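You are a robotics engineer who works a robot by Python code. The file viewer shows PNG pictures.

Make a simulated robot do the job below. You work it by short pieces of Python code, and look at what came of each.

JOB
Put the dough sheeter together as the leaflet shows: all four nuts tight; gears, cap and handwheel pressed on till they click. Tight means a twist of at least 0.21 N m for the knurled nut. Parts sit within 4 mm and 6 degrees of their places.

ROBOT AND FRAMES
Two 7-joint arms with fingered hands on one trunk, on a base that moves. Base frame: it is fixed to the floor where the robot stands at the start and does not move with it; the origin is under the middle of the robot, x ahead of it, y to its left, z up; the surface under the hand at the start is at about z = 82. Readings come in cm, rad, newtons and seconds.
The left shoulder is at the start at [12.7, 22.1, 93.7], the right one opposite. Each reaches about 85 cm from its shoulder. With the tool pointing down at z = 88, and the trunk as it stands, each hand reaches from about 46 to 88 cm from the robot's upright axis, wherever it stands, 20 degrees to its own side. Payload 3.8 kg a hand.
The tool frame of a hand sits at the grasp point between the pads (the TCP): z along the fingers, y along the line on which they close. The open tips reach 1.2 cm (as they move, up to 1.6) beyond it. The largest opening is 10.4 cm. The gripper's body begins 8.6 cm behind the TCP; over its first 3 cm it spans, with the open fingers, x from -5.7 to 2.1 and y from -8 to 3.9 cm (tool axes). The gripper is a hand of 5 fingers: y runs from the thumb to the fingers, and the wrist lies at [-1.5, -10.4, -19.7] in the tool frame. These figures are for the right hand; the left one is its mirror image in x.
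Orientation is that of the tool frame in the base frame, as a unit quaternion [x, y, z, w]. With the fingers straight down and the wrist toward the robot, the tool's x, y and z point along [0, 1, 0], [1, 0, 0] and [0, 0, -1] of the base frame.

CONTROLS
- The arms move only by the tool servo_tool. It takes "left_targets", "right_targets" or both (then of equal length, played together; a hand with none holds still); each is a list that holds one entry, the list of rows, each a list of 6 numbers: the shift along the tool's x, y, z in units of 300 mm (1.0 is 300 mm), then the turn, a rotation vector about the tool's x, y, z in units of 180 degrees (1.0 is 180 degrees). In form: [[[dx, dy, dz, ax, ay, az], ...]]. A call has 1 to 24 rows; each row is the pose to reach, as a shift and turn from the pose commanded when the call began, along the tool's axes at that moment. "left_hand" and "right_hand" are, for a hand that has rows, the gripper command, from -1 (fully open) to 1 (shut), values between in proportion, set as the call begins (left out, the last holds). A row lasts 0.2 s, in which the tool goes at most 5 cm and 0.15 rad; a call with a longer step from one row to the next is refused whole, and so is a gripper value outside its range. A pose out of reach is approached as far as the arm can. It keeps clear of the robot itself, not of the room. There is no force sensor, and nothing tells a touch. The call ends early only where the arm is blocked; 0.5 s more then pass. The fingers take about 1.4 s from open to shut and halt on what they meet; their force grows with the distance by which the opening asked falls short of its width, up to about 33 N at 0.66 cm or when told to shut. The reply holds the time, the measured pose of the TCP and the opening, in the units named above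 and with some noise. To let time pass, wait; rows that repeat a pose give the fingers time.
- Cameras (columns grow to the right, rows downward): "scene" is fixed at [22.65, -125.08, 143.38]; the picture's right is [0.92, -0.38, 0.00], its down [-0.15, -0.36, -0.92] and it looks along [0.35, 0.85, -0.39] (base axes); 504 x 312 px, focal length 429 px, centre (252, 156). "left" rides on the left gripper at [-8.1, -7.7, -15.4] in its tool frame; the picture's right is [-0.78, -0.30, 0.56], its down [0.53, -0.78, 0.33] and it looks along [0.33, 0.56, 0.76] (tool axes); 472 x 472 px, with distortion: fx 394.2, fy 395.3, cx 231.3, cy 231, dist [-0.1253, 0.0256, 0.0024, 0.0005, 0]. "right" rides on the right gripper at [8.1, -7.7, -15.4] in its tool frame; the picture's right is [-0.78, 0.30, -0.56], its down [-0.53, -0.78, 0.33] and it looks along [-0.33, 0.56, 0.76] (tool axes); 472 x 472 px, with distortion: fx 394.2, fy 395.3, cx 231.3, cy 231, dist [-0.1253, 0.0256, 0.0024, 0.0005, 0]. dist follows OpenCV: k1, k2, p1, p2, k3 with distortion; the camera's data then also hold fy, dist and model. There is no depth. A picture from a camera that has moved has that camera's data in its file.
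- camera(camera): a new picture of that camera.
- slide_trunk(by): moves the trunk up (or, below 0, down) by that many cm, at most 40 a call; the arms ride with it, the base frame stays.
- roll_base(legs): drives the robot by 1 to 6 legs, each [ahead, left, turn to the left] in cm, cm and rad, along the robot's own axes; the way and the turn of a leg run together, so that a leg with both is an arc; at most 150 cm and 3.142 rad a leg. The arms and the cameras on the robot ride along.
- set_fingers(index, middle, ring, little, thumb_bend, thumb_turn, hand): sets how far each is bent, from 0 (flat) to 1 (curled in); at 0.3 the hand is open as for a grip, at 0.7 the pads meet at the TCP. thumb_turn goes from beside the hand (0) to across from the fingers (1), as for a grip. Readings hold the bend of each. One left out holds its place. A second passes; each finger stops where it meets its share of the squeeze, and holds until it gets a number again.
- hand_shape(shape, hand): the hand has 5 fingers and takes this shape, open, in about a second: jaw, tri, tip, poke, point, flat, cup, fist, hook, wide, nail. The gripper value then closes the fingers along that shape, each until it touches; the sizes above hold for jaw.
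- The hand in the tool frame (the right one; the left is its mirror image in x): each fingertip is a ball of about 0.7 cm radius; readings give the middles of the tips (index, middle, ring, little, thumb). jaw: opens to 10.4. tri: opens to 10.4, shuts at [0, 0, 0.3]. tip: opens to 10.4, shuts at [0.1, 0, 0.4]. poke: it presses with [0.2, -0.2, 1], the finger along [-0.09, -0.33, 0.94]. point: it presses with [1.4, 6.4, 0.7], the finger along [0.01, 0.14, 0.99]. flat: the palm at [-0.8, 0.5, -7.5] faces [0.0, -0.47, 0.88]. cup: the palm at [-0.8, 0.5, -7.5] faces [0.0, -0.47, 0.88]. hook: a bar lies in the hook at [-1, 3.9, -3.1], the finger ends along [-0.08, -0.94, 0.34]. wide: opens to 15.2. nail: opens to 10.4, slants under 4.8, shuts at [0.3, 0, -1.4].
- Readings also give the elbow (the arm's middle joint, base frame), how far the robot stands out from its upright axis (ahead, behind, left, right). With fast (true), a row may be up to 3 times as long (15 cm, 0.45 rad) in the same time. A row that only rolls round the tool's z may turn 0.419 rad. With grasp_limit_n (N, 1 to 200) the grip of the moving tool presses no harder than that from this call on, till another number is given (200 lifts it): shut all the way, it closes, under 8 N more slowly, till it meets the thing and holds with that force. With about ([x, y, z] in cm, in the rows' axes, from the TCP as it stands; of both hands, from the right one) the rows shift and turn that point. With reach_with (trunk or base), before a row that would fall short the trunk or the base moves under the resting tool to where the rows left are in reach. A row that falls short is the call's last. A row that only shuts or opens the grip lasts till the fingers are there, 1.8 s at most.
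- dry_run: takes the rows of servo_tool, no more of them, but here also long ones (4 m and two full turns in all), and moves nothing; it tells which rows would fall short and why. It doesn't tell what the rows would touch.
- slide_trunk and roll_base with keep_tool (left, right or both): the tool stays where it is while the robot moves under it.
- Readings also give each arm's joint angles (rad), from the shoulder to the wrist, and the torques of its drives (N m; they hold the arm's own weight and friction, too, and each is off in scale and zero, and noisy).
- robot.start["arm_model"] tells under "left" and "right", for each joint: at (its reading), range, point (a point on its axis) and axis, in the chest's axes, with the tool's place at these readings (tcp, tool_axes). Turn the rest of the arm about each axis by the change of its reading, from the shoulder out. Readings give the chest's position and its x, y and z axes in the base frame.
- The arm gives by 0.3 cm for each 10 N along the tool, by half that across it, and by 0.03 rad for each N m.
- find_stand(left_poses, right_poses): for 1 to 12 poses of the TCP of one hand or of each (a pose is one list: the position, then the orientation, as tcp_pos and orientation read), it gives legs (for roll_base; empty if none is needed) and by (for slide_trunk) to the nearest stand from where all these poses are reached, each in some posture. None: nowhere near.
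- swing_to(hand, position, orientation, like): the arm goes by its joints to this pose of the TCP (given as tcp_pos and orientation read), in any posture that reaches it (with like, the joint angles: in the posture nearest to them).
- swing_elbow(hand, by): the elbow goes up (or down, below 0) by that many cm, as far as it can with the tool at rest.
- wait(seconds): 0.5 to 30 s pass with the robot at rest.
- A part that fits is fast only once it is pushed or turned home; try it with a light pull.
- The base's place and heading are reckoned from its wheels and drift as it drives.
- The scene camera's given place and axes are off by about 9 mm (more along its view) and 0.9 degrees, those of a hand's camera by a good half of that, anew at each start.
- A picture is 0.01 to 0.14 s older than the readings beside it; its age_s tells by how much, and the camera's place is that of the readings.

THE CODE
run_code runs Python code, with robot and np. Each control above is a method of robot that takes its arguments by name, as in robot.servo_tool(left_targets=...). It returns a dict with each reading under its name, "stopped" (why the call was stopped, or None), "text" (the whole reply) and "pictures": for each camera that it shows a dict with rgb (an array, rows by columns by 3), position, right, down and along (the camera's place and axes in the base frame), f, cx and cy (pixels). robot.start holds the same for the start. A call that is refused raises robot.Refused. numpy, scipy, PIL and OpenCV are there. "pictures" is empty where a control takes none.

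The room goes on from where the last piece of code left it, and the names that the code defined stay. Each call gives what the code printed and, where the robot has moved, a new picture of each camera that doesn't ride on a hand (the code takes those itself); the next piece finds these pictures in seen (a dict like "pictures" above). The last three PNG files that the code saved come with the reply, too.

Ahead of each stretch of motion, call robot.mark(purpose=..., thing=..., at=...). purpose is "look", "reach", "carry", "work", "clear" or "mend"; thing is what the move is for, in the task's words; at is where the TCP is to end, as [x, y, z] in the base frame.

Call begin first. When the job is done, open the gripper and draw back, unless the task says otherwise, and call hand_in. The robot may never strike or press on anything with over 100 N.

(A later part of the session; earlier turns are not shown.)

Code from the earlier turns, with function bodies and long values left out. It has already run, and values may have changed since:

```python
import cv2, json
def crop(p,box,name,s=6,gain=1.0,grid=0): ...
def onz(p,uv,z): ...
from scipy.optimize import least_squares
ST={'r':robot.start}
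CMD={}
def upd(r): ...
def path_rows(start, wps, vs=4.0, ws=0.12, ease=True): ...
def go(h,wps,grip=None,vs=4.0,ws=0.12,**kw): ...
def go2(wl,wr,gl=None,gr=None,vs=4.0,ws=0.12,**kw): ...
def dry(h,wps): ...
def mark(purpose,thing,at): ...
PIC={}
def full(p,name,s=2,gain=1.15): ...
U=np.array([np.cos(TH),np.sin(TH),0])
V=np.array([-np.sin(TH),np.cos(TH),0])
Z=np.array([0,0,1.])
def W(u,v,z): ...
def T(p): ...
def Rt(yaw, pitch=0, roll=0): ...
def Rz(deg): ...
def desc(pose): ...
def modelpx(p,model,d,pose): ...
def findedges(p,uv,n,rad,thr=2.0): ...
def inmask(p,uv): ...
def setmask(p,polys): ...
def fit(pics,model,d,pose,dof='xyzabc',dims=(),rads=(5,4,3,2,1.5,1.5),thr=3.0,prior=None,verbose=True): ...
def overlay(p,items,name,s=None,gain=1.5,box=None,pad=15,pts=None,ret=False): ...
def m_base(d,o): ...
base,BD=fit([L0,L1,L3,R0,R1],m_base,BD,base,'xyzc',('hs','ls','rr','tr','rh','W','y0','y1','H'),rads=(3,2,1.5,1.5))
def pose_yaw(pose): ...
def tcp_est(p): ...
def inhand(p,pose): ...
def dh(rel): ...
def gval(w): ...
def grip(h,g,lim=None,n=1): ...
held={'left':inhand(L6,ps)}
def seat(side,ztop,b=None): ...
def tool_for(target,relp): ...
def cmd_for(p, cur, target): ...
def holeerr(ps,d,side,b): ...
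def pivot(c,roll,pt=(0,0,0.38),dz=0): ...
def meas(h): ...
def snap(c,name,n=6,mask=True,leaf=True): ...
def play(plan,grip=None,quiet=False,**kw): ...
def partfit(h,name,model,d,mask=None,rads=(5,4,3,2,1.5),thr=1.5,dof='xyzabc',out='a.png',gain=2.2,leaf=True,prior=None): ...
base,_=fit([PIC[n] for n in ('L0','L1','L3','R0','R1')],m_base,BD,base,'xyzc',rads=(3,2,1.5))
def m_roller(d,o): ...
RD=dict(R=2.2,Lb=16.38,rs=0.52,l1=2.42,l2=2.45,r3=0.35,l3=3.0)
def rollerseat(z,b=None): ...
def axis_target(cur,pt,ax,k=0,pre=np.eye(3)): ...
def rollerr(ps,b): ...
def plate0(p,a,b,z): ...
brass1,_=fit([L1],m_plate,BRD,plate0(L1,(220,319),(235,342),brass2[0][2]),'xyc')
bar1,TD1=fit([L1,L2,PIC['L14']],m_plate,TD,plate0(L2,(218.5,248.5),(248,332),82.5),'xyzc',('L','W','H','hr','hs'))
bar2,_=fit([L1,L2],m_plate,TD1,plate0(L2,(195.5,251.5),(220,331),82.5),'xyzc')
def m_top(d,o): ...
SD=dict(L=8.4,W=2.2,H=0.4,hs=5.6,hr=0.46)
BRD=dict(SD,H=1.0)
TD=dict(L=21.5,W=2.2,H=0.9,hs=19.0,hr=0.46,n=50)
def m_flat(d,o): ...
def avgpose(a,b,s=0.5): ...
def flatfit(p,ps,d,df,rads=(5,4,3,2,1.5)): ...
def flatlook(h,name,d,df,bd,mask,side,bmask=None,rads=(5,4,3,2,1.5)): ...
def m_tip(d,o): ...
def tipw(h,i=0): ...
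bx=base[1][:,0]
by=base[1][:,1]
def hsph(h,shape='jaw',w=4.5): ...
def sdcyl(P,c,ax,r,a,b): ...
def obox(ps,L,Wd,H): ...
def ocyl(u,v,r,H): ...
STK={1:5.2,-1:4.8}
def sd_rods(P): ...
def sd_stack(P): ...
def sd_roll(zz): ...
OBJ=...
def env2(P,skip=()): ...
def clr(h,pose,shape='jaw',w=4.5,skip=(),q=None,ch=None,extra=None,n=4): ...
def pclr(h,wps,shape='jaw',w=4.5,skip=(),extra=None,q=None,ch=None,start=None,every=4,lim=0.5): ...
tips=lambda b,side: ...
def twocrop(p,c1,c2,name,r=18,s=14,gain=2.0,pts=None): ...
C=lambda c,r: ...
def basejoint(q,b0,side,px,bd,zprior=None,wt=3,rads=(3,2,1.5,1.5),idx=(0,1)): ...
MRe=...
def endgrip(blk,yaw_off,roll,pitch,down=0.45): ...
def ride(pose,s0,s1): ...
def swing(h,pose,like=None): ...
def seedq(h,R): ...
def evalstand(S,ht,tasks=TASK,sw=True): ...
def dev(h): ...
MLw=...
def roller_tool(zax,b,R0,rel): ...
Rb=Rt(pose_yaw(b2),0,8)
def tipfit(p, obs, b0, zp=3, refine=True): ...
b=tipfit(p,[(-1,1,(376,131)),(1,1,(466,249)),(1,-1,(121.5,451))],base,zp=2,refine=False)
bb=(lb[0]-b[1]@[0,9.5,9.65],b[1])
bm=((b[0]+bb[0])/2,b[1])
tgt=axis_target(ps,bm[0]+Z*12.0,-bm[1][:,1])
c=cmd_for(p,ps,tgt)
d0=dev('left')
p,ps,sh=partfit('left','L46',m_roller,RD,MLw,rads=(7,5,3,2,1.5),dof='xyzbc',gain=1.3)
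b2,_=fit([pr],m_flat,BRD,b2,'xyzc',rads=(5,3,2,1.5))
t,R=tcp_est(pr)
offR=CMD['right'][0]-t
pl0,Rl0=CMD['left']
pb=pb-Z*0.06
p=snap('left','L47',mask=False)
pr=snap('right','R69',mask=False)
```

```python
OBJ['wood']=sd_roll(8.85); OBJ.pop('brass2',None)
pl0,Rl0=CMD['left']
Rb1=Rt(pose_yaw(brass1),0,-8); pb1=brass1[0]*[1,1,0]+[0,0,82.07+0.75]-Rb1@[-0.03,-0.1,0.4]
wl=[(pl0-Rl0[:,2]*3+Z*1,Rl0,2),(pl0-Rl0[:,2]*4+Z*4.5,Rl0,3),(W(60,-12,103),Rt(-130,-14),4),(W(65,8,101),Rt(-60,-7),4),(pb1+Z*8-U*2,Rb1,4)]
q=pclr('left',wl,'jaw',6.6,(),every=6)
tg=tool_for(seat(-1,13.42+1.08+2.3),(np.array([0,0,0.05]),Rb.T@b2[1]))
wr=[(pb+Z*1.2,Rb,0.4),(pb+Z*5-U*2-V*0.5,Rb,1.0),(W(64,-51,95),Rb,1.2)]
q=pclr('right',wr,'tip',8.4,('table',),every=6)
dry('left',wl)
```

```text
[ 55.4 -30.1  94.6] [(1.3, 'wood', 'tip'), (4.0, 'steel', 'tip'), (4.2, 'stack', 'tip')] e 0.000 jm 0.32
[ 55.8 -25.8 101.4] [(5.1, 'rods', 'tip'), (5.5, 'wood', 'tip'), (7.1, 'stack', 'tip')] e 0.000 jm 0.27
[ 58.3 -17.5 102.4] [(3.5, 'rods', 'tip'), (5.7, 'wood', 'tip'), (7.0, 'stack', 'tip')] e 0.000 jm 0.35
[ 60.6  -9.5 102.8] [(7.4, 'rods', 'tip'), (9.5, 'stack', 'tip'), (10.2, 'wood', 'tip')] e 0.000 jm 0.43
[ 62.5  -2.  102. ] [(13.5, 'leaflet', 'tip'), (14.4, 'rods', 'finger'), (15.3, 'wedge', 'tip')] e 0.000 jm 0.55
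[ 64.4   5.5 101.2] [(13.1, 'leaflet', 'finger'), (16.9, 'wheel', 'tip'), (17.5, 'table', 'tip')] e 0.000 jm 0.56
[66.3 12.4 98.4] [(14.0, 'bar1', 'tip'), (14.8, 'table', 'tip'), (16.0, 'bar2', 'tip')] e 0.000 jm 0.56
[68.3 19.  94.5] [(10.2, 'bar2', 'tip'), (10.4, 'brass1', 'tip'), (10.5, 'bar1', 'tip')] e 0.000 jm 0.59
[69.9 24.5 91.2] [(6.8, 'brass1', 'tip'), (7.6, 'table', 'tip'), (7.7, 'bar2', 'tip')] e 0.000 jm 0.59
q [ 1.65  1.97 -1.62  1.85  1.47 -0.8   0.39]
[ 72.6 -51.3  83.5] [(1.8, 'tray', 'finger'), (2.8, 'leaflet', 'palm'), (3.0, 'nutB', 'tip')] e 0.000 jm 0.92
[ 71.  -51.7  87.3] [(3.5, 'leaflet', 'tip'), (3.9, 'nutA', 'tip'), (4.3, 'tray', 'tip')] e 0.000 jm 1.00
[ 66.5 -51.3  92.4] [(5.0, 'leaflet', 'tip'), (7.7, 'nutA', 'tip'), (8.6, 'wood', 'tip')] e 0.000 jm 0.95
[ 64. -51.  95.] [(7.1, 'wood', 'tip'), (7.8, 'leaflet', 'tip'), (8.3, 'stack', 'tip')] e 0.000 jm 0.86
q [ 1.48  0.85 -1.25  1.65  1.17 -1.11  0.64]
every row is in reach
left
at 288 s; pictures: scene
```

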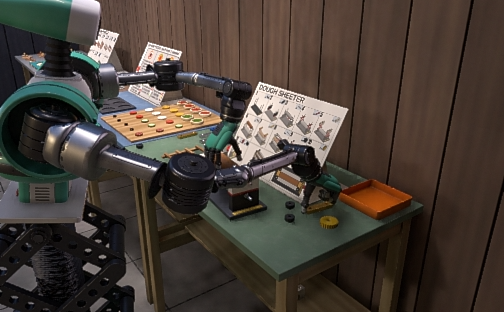

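```python
pr=PIC['R69']; setmask(pr,MRe); ps,_=fit([pr],m_flat,BRD,b2,'xyzabc',rads=(6,4,3,2,1.5),prior=[1,1,1,.1,.1,.1]); held['right']=inhand(pr,ps); print(dh(held['right']))
tg=tool_for(seat(-1,13.42+1.08+2.3),held['right'])
wr=[(pb+Z*1.2,Rb,0.4),(pb+Z*5-U*2-V*0.5,Rb,1.0),(W(63,-49,96),Rb,1.2),(tg[0]+Z*0.7-V*2+U*1.5,tg[1],1.5),(tg[0],tg[1],1.0)]
FP=np.array([[x,y,z] for x in np.linspace(-4.2,4.2,9) for y in(-1.1,1.1) for z in(0,-1.08)])
q=pclr('right',wr,'tip',8.4,('table',),every=9,extra=held['right'][0]+FP@held['right'][1].T)
print(len(path_rows(CMD['left'],wl)),len(path_rows(CMD['right'],wr)))
mark('carry','brass plate',tg[0]-Z*5.5)
go2(wl,wr,gl=-1)
BDW=dict(BD,z0=[9.7,9.7],occ=[((-4.2,8.4,0),(4.2,10.6,9.7)),((-4.2,-10.6,0),(4.2,-8.4,9.7)),((-2.1,-8.2,2),(2.1,8.2,10.6))])
p,ps,b=flatlook('right','R70',BRD,BRD,BDW,MRe,-1); full(p,'c.png',2,1.3)
```

```text
uvz [ 72.77 -51.21  83.  ] yaw -8.13 zaxis [-0.012 -0.037  0.999] {} n 254 med 0.11 sd [0.011 0.008 0.026 0.004 0.005 0.002]
pos [0.07 0.06 0.12] x [ 0.009  1.    -0.006] z [ 0.097 -0.007 -0.995]
[ 72.6 -51.3  83.5] [(1.8, 'tray', 'finger'), (1.9, 'leaflet', 'part'), (3.0, 'nutB', 'tip')] e 0.000 jm 0.92
[ 69.1 -51.2  89.7] [(2.9, 'leaflet', 'part'), (5.2, 'nutA', 'tip'), (5.6, 'nutB', 'part')] e 0.000 jm 1.01
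[ 62.2 -48.1  96.6] [(4.9, 'wood', 'tip'), (5.6, 'stack', 'part'), (5.9, 'rods', 'part')] e 0.000 jm 0.74
[ 55.4 -40.5 100.6] [(2.5, 'rods', 'part'), (5.0, 'wood', 'part'), (6.3, 'stack', 'part')] e 0.000 jm 0.42
[ 54.9 -39.8 100.4] [(2.4, 'rods', 'part'), (4.7, 'wood', 'part'), (6.1, 'stack', 'part')] e 0.000 jm 0.39
q [ 1.57  0.88 -1.23  2.12  1.13 -1.37  1.  ]
34 29
left uvz [69.98 24.68 91.01] d [ 0.05  0.2  -0.2 ] drot [-0.3 -0.1 -0.1] yaw 3.0 z [ 0.01 -0.14 -0.99] w 9.67 q [ 1.67  1.97 -1.64  1.84  1.47 -0.8   0.38] elb [ 27.  33. 114.] t 295.8
right uvz [ 54.95 -39.91 100.38] d [ 0.05 -0.07  0.01] drot [-0.  -0.2 -0.1] yaw -6.7 z [ 0.01  0.1  -1.  ] w 8.86 q [ 1.56  0.88 -1.22  2.12  1.12 -1.37  1.  ] elb [ 21. -64. 112.] t 295.8
R70 leaf pts 18
uvz [ 55.05 -39.89 100.25] yaw -6.42 zaxis [ 0.003 -0.03   1.   ] {} n 99 med 0.18 sd [0.059 0.054 0.146 0.023 0.023 0.008]
uvz [ 55.09 -39.95 100.12] yaw -6.01 zaxis [-0.01  -0.007  1.   ] {} n 231 med 0.16 sd [0.014 0.01  0.029 0.004 0.005 0.002]
 in hand pos [-0.    0.12  0.2 ] x [ 0.009  1.    -0.005] z [ 0.078 -0.006 -0.997] shift 0.12
uvz [ 56.06 -30.31  83.45] yaw -6.20 zaxis [0. 0. 1.] {} n 108 med 0.17 sd [0.017 0.011 0.039 0.002]
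[[ 0.058 -0.149  2.227]
 [ 0.058 -0.151  2.211]]
at 296 s; pictures: scene, a.png, b.png, c.png
```

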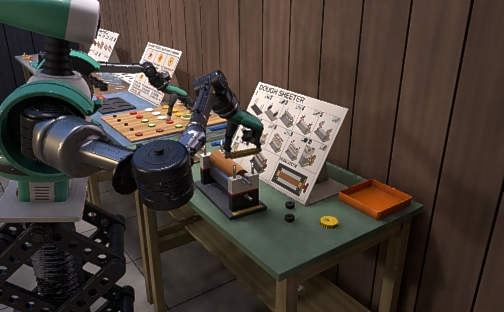

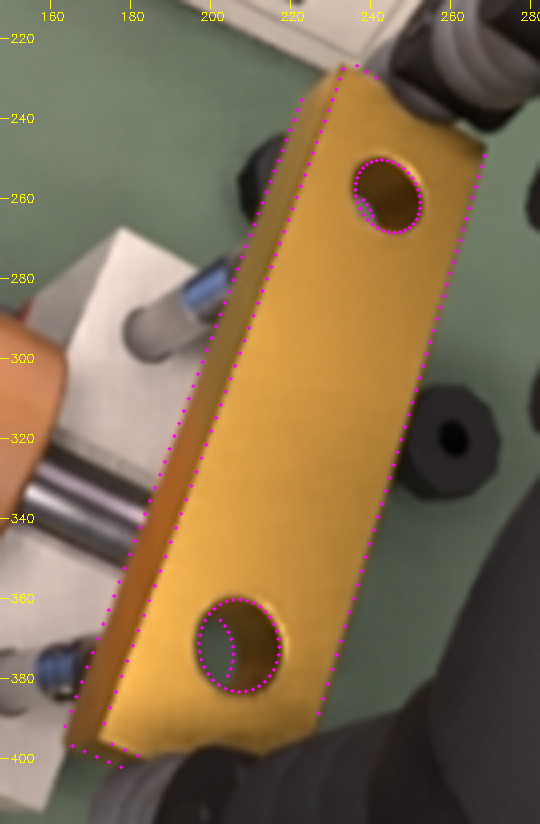

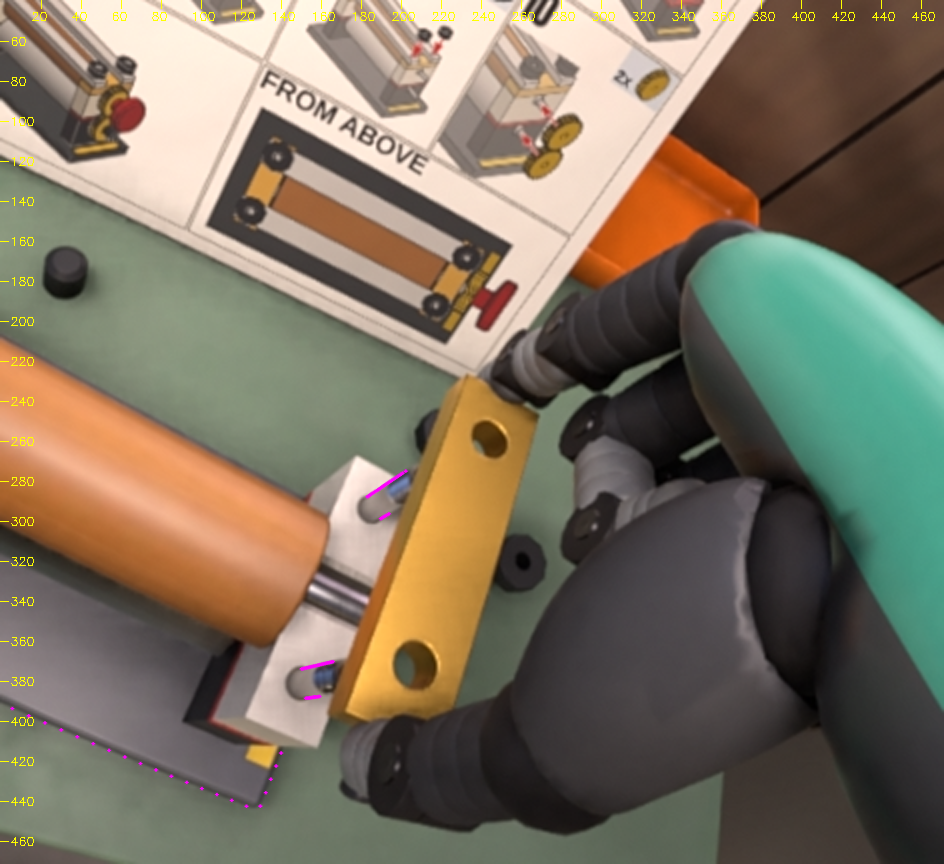

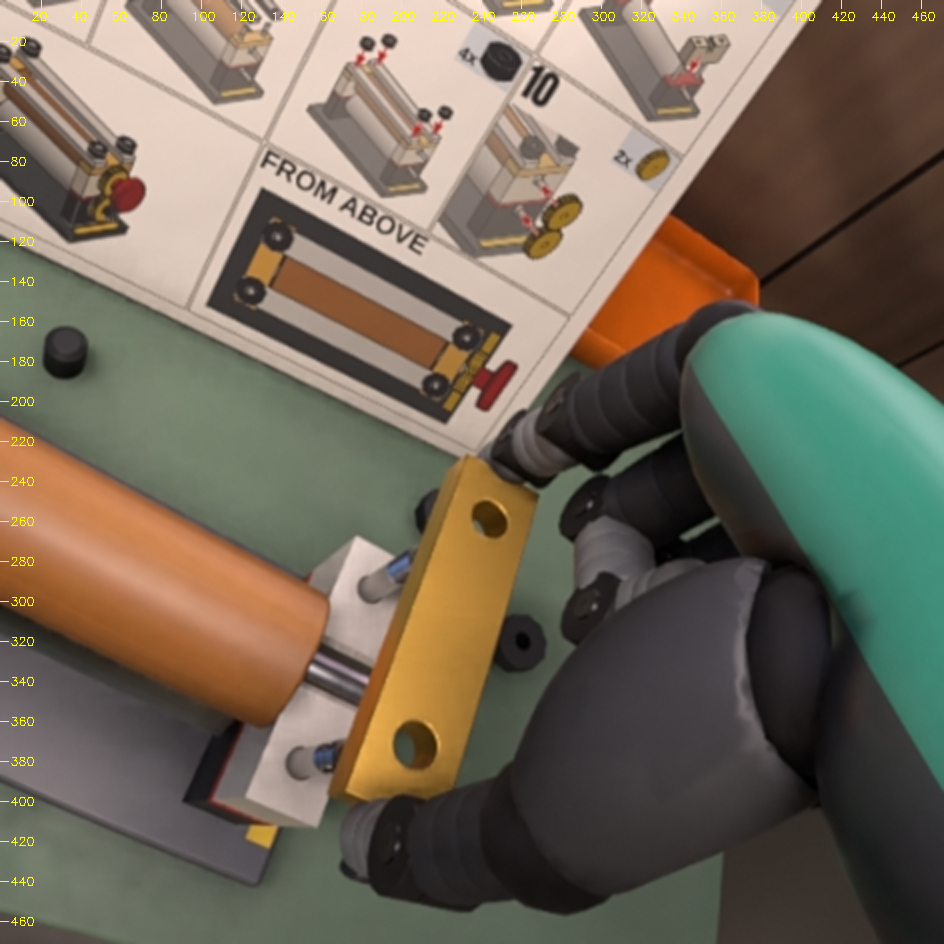

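```python
def blocklook(h,name,d,mask,side,zt=9.7,bd=None,rads=(4,3,2,1.5),zfix=None):
    p=snap(h,name,mask=False); setmask(p,mask); t,R=tcp_est(p); old=held[h]
    ps,_=fit([p],m_flat,d,(t+R@old[0],R@old[1]),'xyzabc',rads=rads,thr=2,prior=[1,1,zfix or 1,.05,.05,.05]); held[h]=inhand(p,ps); print(' in hand',dh(held[h]),'shift %.2f'%np.linalg.norm(held[h][0]-old[0]))
    q=dict(p); uv,_,_=modelpx(p,m_flat,d,ps); m=p['mask'].copy(); cv2.fillConvexPoly(m,cv2.convexHull(uv.astype(np.int32)),1); q['mask']=cv2.dilate(m,np.ones((7,7),np.uint8)); p['q']=q
    b,_=fit([q],m_base,bd or BDW,base,'xyzc',rads=(6,4,3,2,1.5),prior=[1,1,0.05,1,1,1])
    overlay(p,[(m_flat,d,ps)],'a.png',gain=1.3); overlay(q,[(m_base,bd or BDW,b),(m_top,SD,seat(side,zt,b))],'b.png',gain=1.3,box=(40,180,440,472),s=3)
    print(holeerr(ps,d,side,b)); return p,ps,b
c=cmd_for(p,ps,seat(-1,13.42+1.08+0.3,b))
go('right',[(c[0]+Z*0.6,c[1],0.8),(c[0],c[1],0.4)])
p,ps,b=blocklook('right','R71',BRD,MRe,-1)
```

```text
right uvz [ 54.81 -39.67  98.29] d [-0.05  0.01 -0.16] drot [ 0.1  0.2 -0. ] yaw -6.7 z [-0.    0.08 -1.  ] w 8.85 q [ 1.53  0.88 -1.25  2.13  1.07 -1.36  1.01] elb [ 21. -64. 111.] t 299.2
R71 leaf pts 17
uvz [ 55.1  -39.59  98.23] yaw -6.18 zaxis [-0.005  0.002  1.   ] {} n 252 med 0.17 sd [0.012 0.01  0.03  0.004 0.006 0.002]
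 in hand pos [0.   0.12 0.26] x [ 0.009  1.    -0.015] z [ 0.086 -0.015 -0.996] shift 0.06
uvz [ 56.2  -30.15  83.22] yaw -6.26 zaxis [0. 0. 1.] {} n 37 med 0.07 sd [0.018 0.021 0.11  0.002]
[[-0.058 -0.004  0.525]
 [-0.058 -0.011  0.496]]
at 299 s; pictures: scene, a.png, b.png
```

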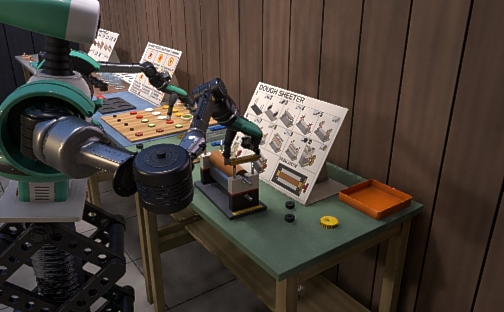

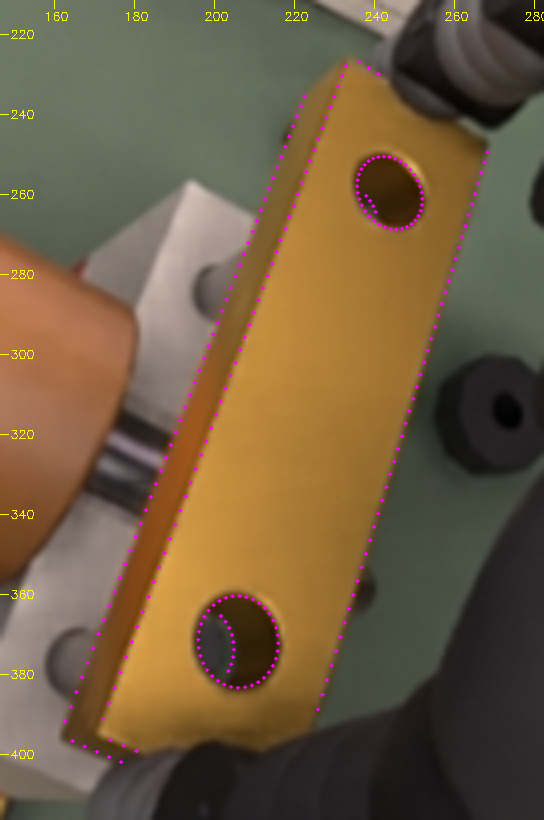

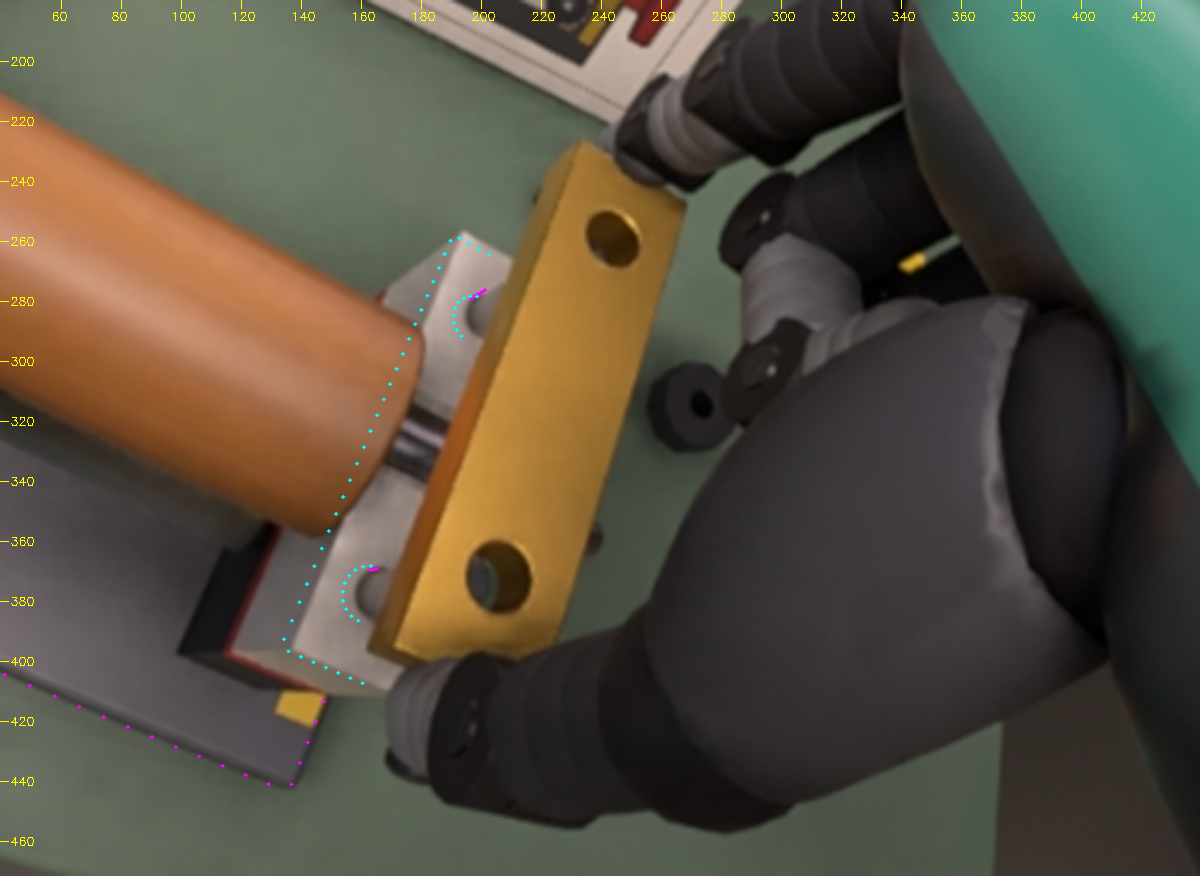

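```python
def rollmask(p,b,zax=8.85):
    ps_=rollerseat(zax,b); uv,_,_=modelpx(p,m_roller,dict(RD,l1=0.01,l2=0.01,l3=0.01),ps_); m=np.zeros((472,472),np.uint8)
    cv2.fillConvexPoly(m,cv2.convexHull(np.clip(uv,-2000,2000).astype(np.int32)),1); return cv2.dilate(m,np.ones((7,7),np.uint8))
def multifit(q,items,b0,rads=(5,3,2,1.5),zp=0.15,thr=2,extra=None):
    # items: (model,dims,offset in base frame); solves base x,y,z,yaw
    f=lambda x:(b0[0]+x[:3],Rz(np.degrees(x[3]))@b0[1]); x=np.zeros(4)
    P=lambda x,it:modelpx(q,it[0],it[1],(f(x)[0]+f(x)[1]@np.array(it[2],float),f(x)[1]))
    for rad in rads:
        ob=[]
        for it in items:
            uv,n,vis=P(x,it); off,ok,g=findedges(q,uv,n,rad,thr); ok&=vis&~inmask(q,uv); ob.append((it,ok,(uv+off[:,None]*n)[ok],n[ok]))
        s=least_squares(lambda x:np.concatenate([((P(x,it)[0][ok]-Q)*n).sum(1) for it,ok,Q,n in ob]+[[0.3*x[2]/zp,x[3]*60]]),x,loss='cauchy',f_scale=max(0.3,rad/6)); x=s.x
    print(desc(f(x)),'n',[int(o[1].sum()) for o in ob],'med %.2f'%np.median(np.abs(s.fun))); return f(x)
q=dict(p['q']); q['mask']=q['mask']|rollmask(p,base)
b0=(W(56.06,-30.31,83.45),base[1])
LBt=dict(SD,hr=0.46,n=50)
b=multifit(q,[(m_top,LBt,(0,-9.5,9.65)),(m_base,BDW,(0,0,0))],b0); print(holeerr(ps,BRD,-1,b))
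lb,_=fit([q],m_top,LBt,seat(-1,9.65,b),'xyzc',rads=(3,2,1.5),thr=2); bb=(lb[0]-b[1]@[0,-9.5,9.65],b[1]); print(holeerr(ps,BRD,-1,bb))
overlay(q,[(m_base,BDW,b),(m_top,LBt,seat(-1,9.65,b))],'b.png',gain=1.3,box=(80,230,280,460),s=4)
twocrop(p,(243,260),(205,372),'a.png',gain=2.5,pts=np.vstack([C(t,0.29) for t in tips(b,-1)]))
```

```text
uvz [ 56.18 -30.23  83.62] yaw -6.19 zaxis [0. 0. 1.] n [47, 21] med 0.07
[[-0.056  0.069  0.121]
 [-0.056  0.068  0.093]]
uvz [ 55.17 -39.68  93.23] yaw -6.18 zaxis [0. 0. 1.] {} n 48 med 0.05 sd [0.013 0.01  0.038 0.001]
[[-0.073  0.081  0.162]
 [-0.072  0.08   0.134]]
at 299 s; pictures: b.png, a.png
```

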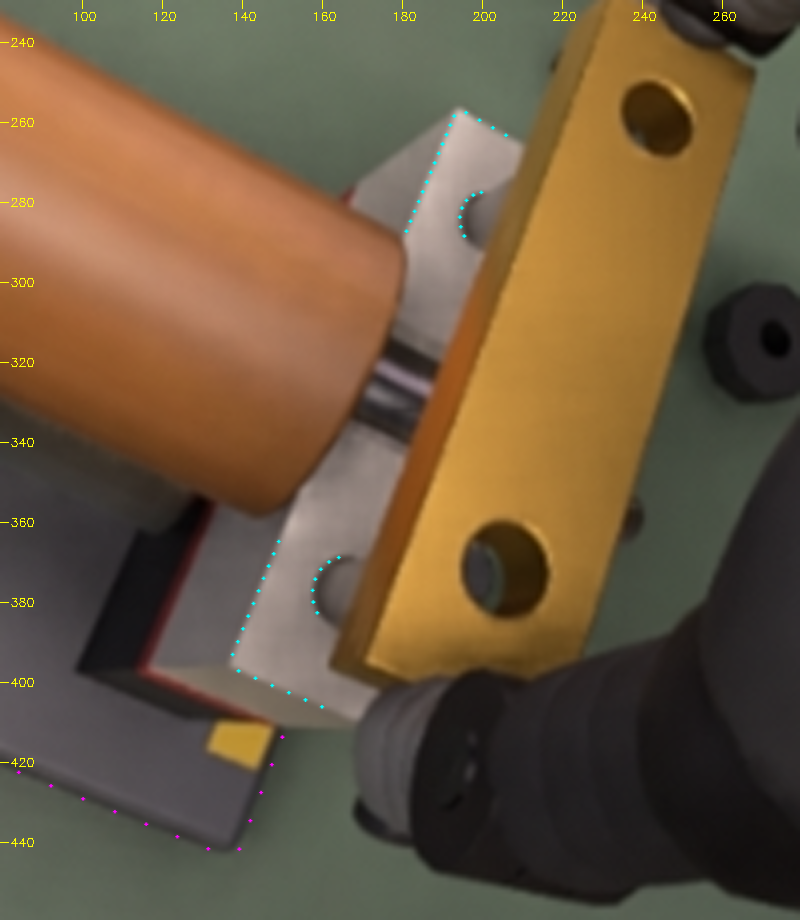

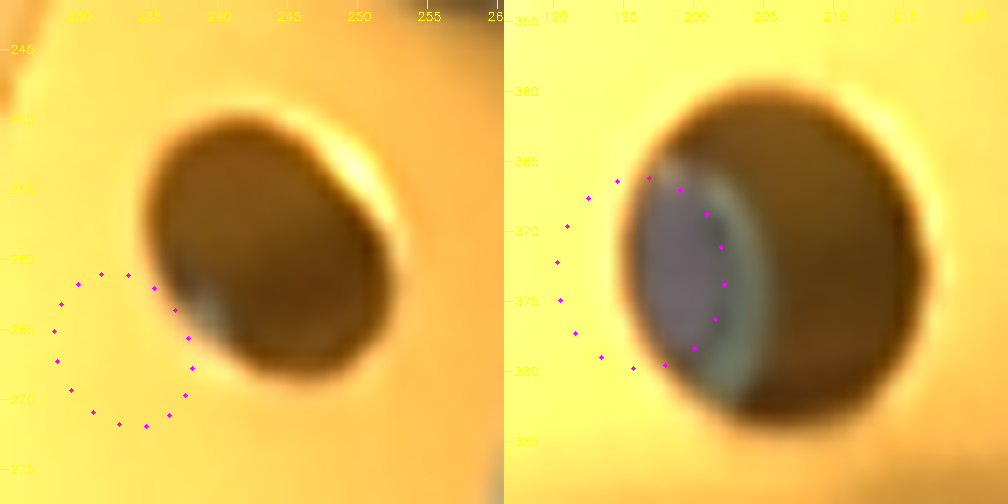

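```python
def look2(h,name,d,mask,side,b0,zt=9.65,rads=(4,3,2,1.5),pics=True):
    p=snap(h,name,mask=False); setmask(p,mask); t,R=tcp_est(p); old=held[h]
    ps,_=fit([p],m_flat,d,(t+R@old[0],R@old[1]),'xyzabc',rads=rads,thr=2,prior=[1,1,1,.05,.05,.05]); held[h]=inhand(p,ps); print(' in hand',dh(held[h]),'shift %.2f'%np.linalg.norm(held[h][0]-old[0]))
    q=dict(p); uv,_,_=modelpx(p,m_flat,d,ps); m=p['mask'].copy(); cv2.fillConvexPoly(m,cv2.convexHull(uv.astype(np.int32)),1); q['mask']=cv2.dilate(m,np.ones((7,7),np.uint8))|rollmask(p,b0); p['q']=q
    b=multifit(q,[(m_top,LBt,(0,side*9.5,zt)),(m_base,BDW,(0,0,0))],b0)
    if pics: overlay(p,[(m_flat,d,ps)],'a.png',gain=1.3); overlay(q,[(m_base,BDW,b),(m_top,LBt,seat(side,zt,b))],'b.png',gain=1.3,box=(40,180,440,472),s=3)
    print(holeerr(ps,d,side,b)); return p,ps,b
p0,R0=CMD['right']; d=bx*0.06-by*0.07; d0=dev('right')
go('right',[(p0+d-Z*0.1,R0,0.2),(p0+d-Z*2.0,R0,0.32)]); print((dev('right')-d0).round(2))
p,ps,b=look2('right','R72',BRD,MRe,-1,b)
```

```text
right uvz [ 55.04 -39.68  96.4 ] d [ 0.12  0.07 -0.05] drot [ 0.1  0.2 -0. ] yaw -6.7 z [-0.    0.08 -1.  ] w 8.82 q [ 1.49  0.88 -1.27  2.13  1.03 -1.33  1.02] elb [ 21. -64. 110.] t 303.2
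[0.17 0.07 0.11]
R72 leaf pts 15
uvz [ 55.24 -39.81  96.12] yaw -5.89 zaxis [-0.003  0.008  1.   ] {} n 240 med 0.15 sd [0.012 0.01  0.028 0.004 0.006 0.003]
 in hand pos [-0.06  0.13  0.27] x [ 0.014  1.    -0.014] z [ 0.091 -0.015 -0.996] shift 0.06
uvz [ 56.12 -30.32  83.48] yaw -6.19 zaxis [0. 0. 1.] n [29, 21] med 0.09
[[ 0.16  -0.027 -1.852]
 [ 0.16  -0.056 -1.873]]
at 303 s; pictures: scene, a.png, b.png
```

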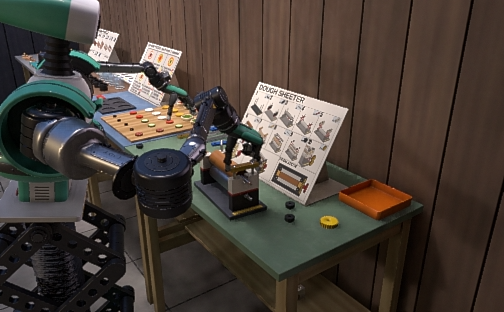

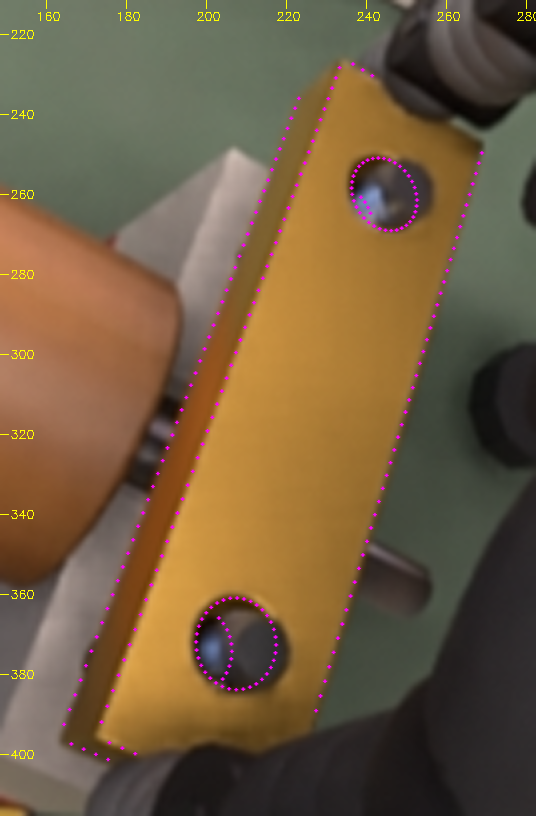

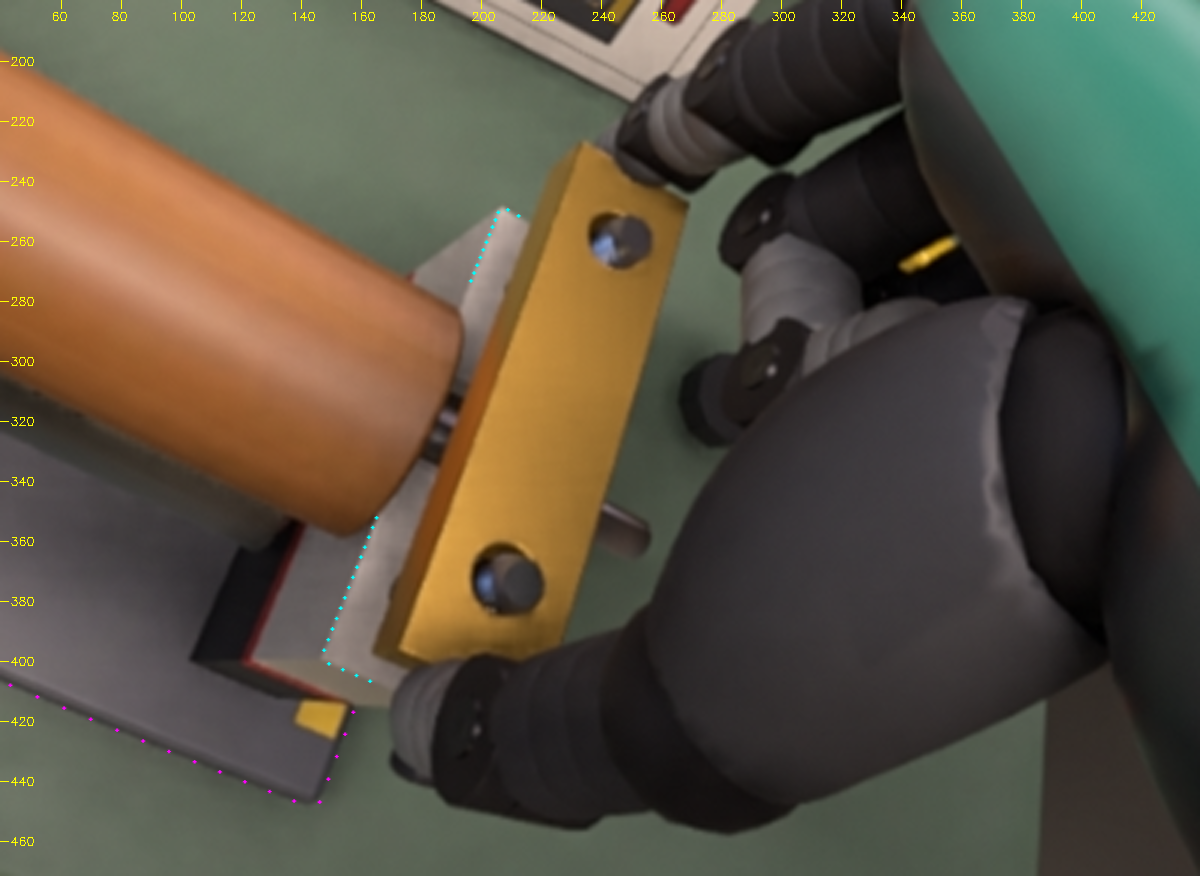

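```python
c0=CMD['right']; c0=(c0[0]-bx*0.1,c0[1]); pt=(0.0,0,0.45); d0=dev('right')
go('right',[pivot(c0,0,pt,-0.5)+(0.25,)]); dd=dev('right')-d0; print(dd.round(2))
if dd[2]<0.22:
    go('right',[pivot(c0,5,pt,-1.0)+(0.5,),pivot(c0,10,pt,-1.5)+(0.5,),pivot(c0,10,pt,-1.9)+(0.3,)],ws=0.06); print((dev('right')-d0).round(2))
p=snap('right','R73',mask=False); crop(p,(100,200,340,472),'a.png',4,1.3,grid=10)
pl=snap('left','L48',mask=False); full(pl,'b.png',2,1.3)
```

```text
right uvz [ 54.96 -39.65  96.14] d [0.14 0.09 0.19] drot [ 0.1 -0.  -0.1] yaw -6.7 z [ 0.    0.08 -1.  ] w 8.81 q [ 1.48  0.89 -1.27  2.14  1.02 -1.32  1.02] elb [ 21. -64. 110.] t 306.2
[0.02 0.02 0.24]
R73 leaf pts 15
L48 leaf pts 0
at 307 s; pictures: scene, a.png, b.png
```

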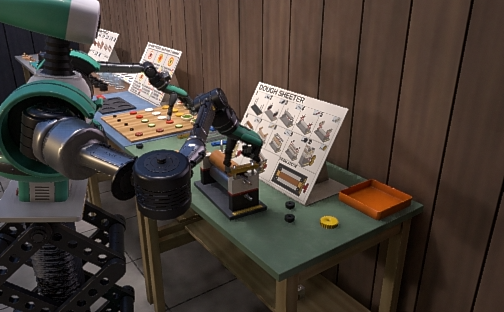

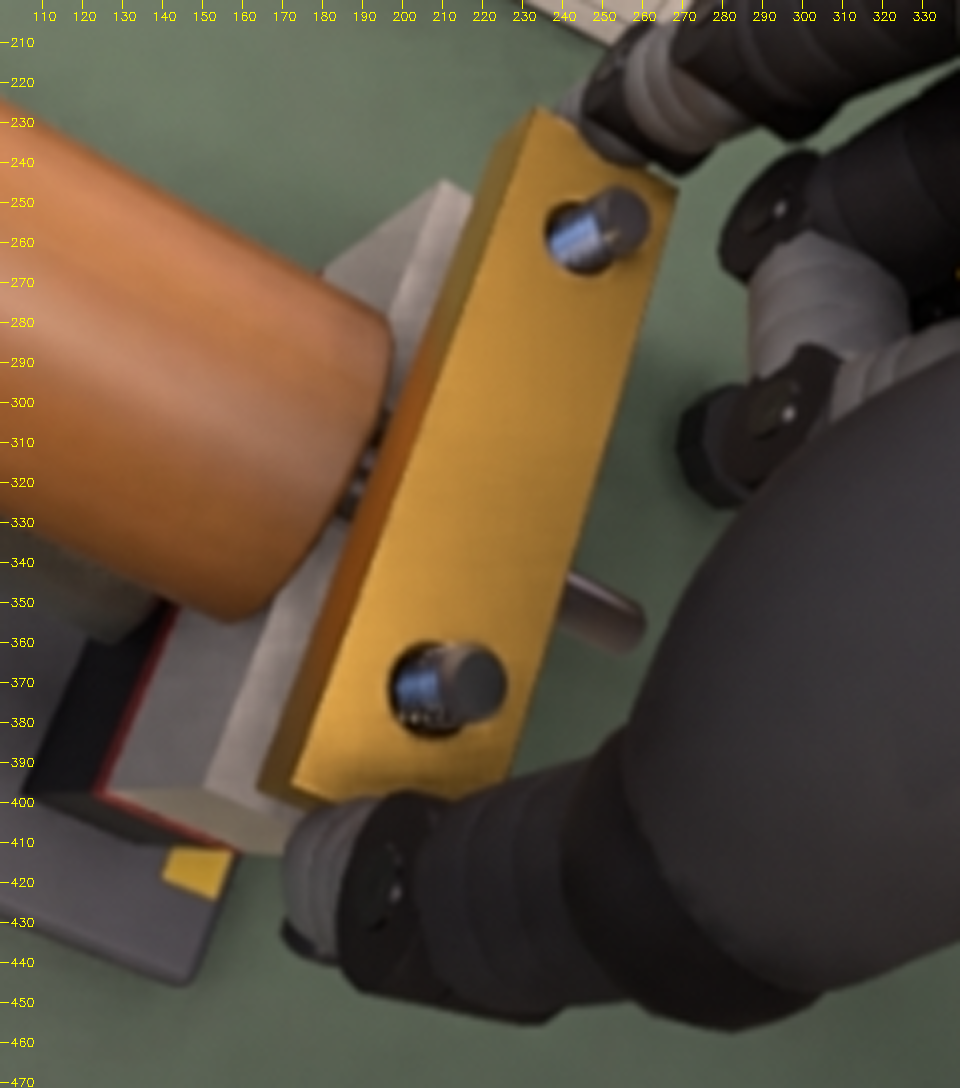

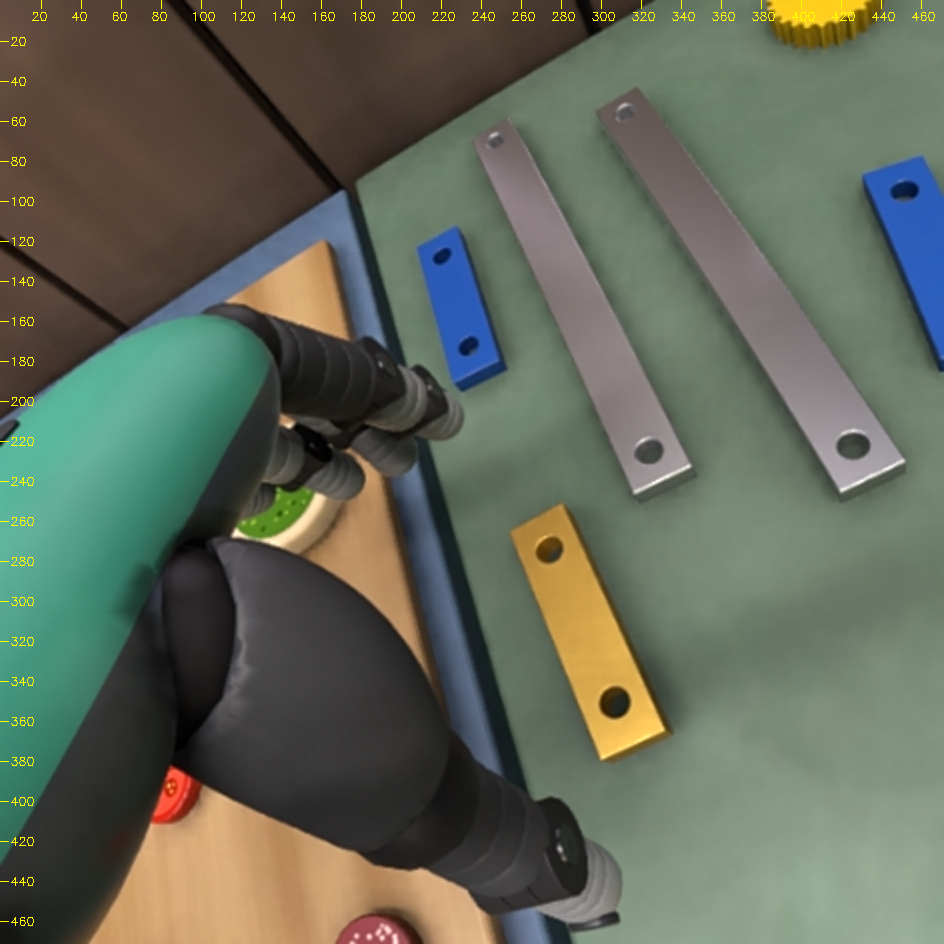

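```python
go('right',[pivot(c0,5,pt,-1.0)+(0.5,),pivot(c0,10,pt,-1.5)+(0.5,),pivot(c0,10,pt,-1.9)+(0.3,)],ws=0.06); print((dev('right')-d0).round(2))
mark('clear','brass plate',CMD['right'][0]+Z*6)
grip('right',-1,200)
p=snap('right','R74',mask=False); crop(p,(100,200,340,472),'a.png',4,1.3,grid=10)
pl=PIC['L48']; b1,_=fit([pl],m_flat,BRD,brass1,'xyc',rads=(6,4,3,2,1.5))
r1=fit([pl],m_flat,TD,bar1,'xyzc',dims=('H','L','hr'),rads=(6,4,3,2,1.5)); r2=fit([pl],m_flat,TD,bar2,'xyzc',dims=('H','L','hr'),rads=(6,4,3,2,1.5))
overlay(pl,[(m_flat,BRD,b1),(m_flat,r1[1],r1[0]),(m_flat,r2[1],r2[0])],'b.png',gain=1.2)
a=PIC['L40']
print('green edge',[T(onz(pl,uv,82.07)).round(2) for uv in [(177,91),(285,470)]],[T(onz(a,uv,82.07)).round(2) for uv in [(308,2),(282,324)]])
for z in (82,83,84,85): print(z,'blue',[T(onz(pl,uv,z)).round(1) for uv in [(171,94),(262,400)]],[T(onz(a,uv,z)).round(1) for uv in [(304,2),(276,325)]])
```

```text
right uvz [ 54.77 -39.8   94.6 ] d [-0.04  0.01  0.06] drot [-0.3 -0.2  0. ] yaw -6.6 z [ 0.02  0.25 -0.97] w 8.9 q [ 1.39  0.98 -1.23  2.14  1.07 -1.14  1.01] elb [ 18. -65. 109.] t 310.7
[-0.16 -0.06  0.11]
right uvz [ 54.75 -39.68  94.54] d [-0.06  0.13  0.  ] drot [-0.3 -0.4  0.2] yaw -6.4 z [ 0.02  0.25 -0.97] w 10.34 q [ 1.39  0.98 -1.24  2.14  1.08 -1.14  1.01] elb [ 18. -65. 109.] t 312.7
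[[-0.04, 5.85, 0.21], [-0.81, -0.44, -4.79], [-2.49, -0.72, -5.62], [-3.56, -0.89, -6.2], [0.05, -5.94, 0.22]] [0.3, 0.93, 0.95, 0.96, 0.3, 0.97]
R74 leaf pts 12
uvz [71.93 24.39 83.14] yaw 2.88 zaxis [0. 0. 1.] {} n 289 med 0.25 sd [0.004 0.004 0.002]
uvz [83.01 14.2  82.89] yaw -0.25 zaxis [0. 0. 1.] {'H': 12.937, 'L': 21.457, 'hr': 0.479} n 300 med 0.25 sd [2.300e-02 5.000e-03 3.500e-02 1.000e-03 1.107e+00 2.800e-02 8.000e-03]
uvz [86.09 19.98 82.85] yaw -0.38 zaxis [0. 0. 1.] {'H': 0.903, 'L': 21.452, 'hr': 0.472} n 316 med 0.24 sd [0.029 0.01  0.044 0.001 0.025 0.027 0.008]
green edge [array([100.28,  27.85,  82.07]), array([63.29, 28.2 , 82.07])] [array([97.93, 28.06, 82.07]), array([46.84, 28.33, 82.07])]
82 blue [array([100.5,  28.7,  82. ]), array([67.6, 28.4, 82. ])] [array([98.4, 28.8, 82. ]), array([46.7, 29.1, 82. ])]
83 blue [array([99. , 28.3, 83. ]), array([67.4, 28. , 83. ])] [array([97. , 28.3, 83. ]), array([46.6, 28.6, 83. ])]
84 blue [array([97.5, 27.9, 84. ]), array([67.2, 27.6, 84. ])] [array([95.7, 27.8, 84. ]), array([46.5, 28. , 84. ])]
85 blue [array([96.1, 27.5, 85. ]), array([67.1, 27.2, 85. ])] [array([94.3, 27.2, 85. ]), array([46.3, 27.5, 85. ])]
at 313 s; pictures: scene, a.png, b.png
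```

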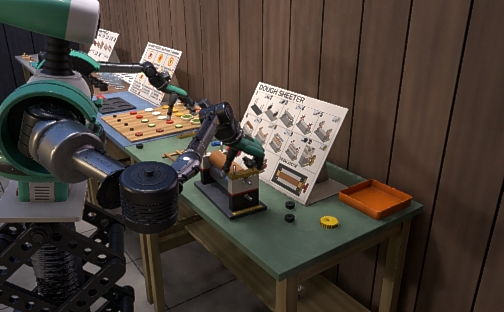

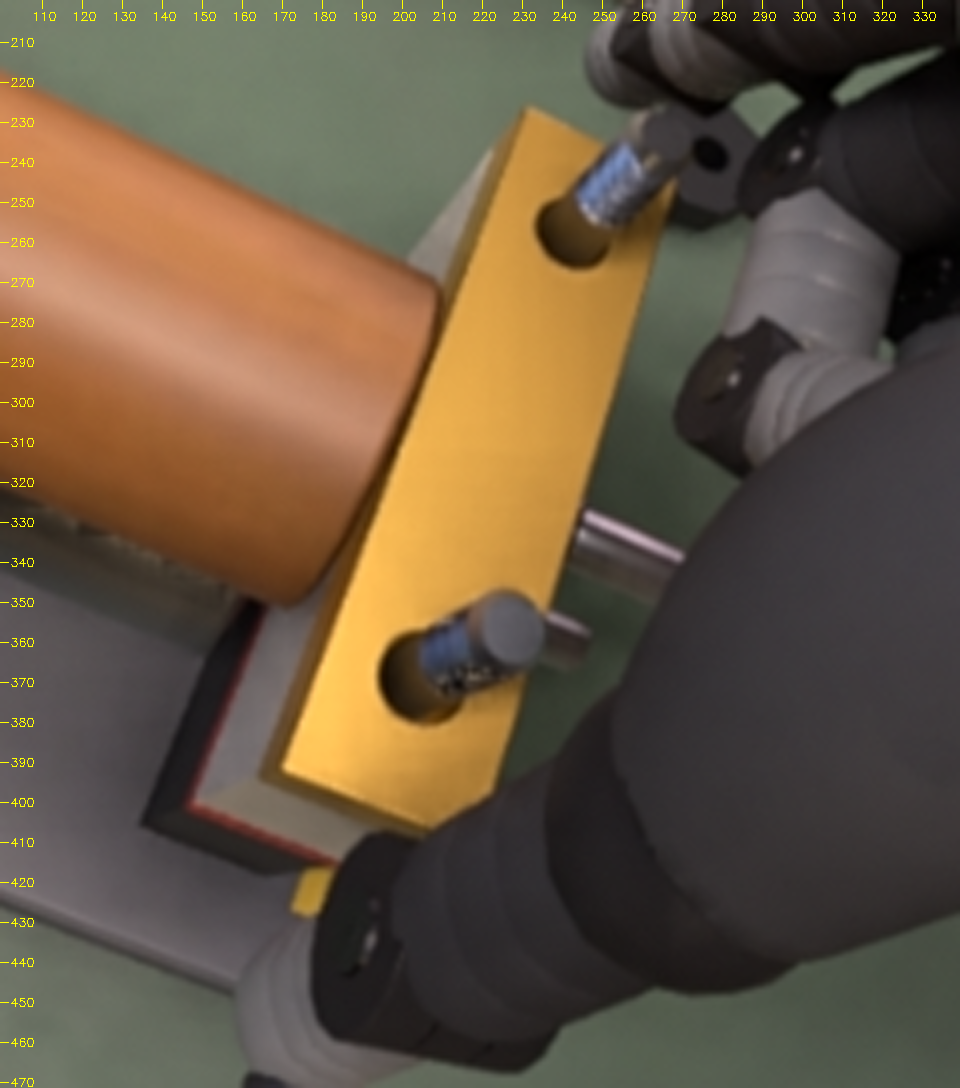

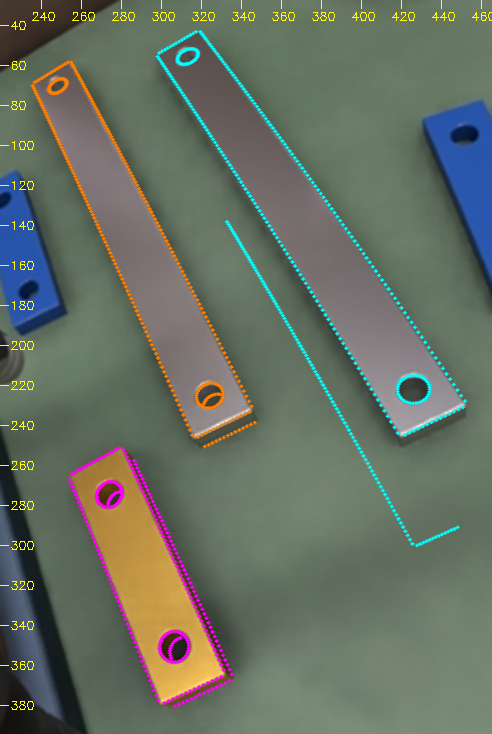

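```python
STK[-1]=10.75; TD['H']=0.8; TD['L']=21.46; TD['hr']=0.475; bar1,bar2=r1[0],r2[0]; brass1=b1
t,R=tcp_est(pl); offL=CMD['left'][0]-t; print(T(offL).round(2))
Rb1=Rt(pose_yaw(brass1),0,-8); pb1=brass1[0]*[1,1,0]+[0,0,82.07+0.75]-Rb1@[-0.03,-0.1,0.4]+offL*[1,1,0.5]
wl=[(pb1+Z*4,Rb1,1.5),(pb1+Z*1.5,Rb1,0.8)]
p0,R0=CMD['right']
wr=[(p0+Z*5,R0,2),(W(59,-48,100),Rt(40,0,5),4),(W(61.6,-52,97),Rt(90),4)]
pclr('right',wr,'tip',10.4,(),every=5); dry('right',wr)
mark('reach','brass plate',pb1)
upd(robot.hand_shape(shape='tip',hand='left'))
go2(wl,wr)
pl=snap('left','L49',mask=False); full(pl,'a.png',2,1.3); print(ST['r']['left_fingertips'])
pr=snap('right','R75',mask=False); full(pr,'b.png',2,1.3)
```

```text
[-0.18 -0.21  0.07]
[ 54.8 -39.8  96.2] [(1.2, 'rods', 'curled'), (1.6, 'stack', 'tip'), (3.9, 'wood', 'tip')] e 0.000 jm 0.38
[ 56.  -42.   99.7] [(3.4, 'rods', 'tip'), (4.8, 'stack', 'tip'), (6.9, 'wood', 'tip')] e 0.000 jm 0.51
[ 57.9 -45.8  99.9] [(5.2, 'rods', 'tip'), (6.0, 'stack', 'tip'), (7.6, 'wood', 'tip')] e 0.000 jm 0.77
[ 59.5 -48.7  99.5] [(5.7, 'rods', 'tip'), (6.1, 'stack', 'tip'), (9.0, 'wood', 'tip')] e 0.000 jm 0.66
[ 60.7 -50.5  98.1] [(5.1, 'stack', 'tip'), (5.3, 'rods', 'tip'), (8.2, 'wood', 'tip')] e 0.000 jm 0.44
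[ 61.6 -52.   97. ] [(5.0, 'stack', 'tip'), (5.7, 'rods', 'finger'), (7.0, 'wood', 'tip')] e 0.000 jm 0.24
q [ 1.58  0.47 -1.13  0.81  1.87 -1.77 -1.52]
every row is in reach
right 
left uvz [72.   24.32 85.07] d [0.15 0.06 0.32] drot [-0.2 -0.1 -0. ] yaw 2.9 z [ 0.01 -0.14 -0.99] w 10.34 q [ 1.61  1.87 -1.76  1.75  1.44 -0.62  0.41] elb [ 30.  33. 114.] t 320.7
right uvz [ 61.72 -52.01  97.07] d [ 0.12 -0.01  0.07] drot [ 0.1 -0.1 -0.2] yaw 89.8 z [ 0.  0. -1.] w 10.35 q [ 1.58  0.47 -1.12  0.83  1.87 -1.77 -1.5 ] elb [ 31. -58. 111.] t 320.7
L49 leaf pts 0
[[-0.01, 5.81, 0.19], [0.85, -0.28, -4.63], [2.58, -0.74, -5.46], [3.62, -0.8, -6.1], [-0.01, -5.9, 0.27]]
R75 leaf pts 19
at 321 s; pictures: scene, a.png, b.png
```

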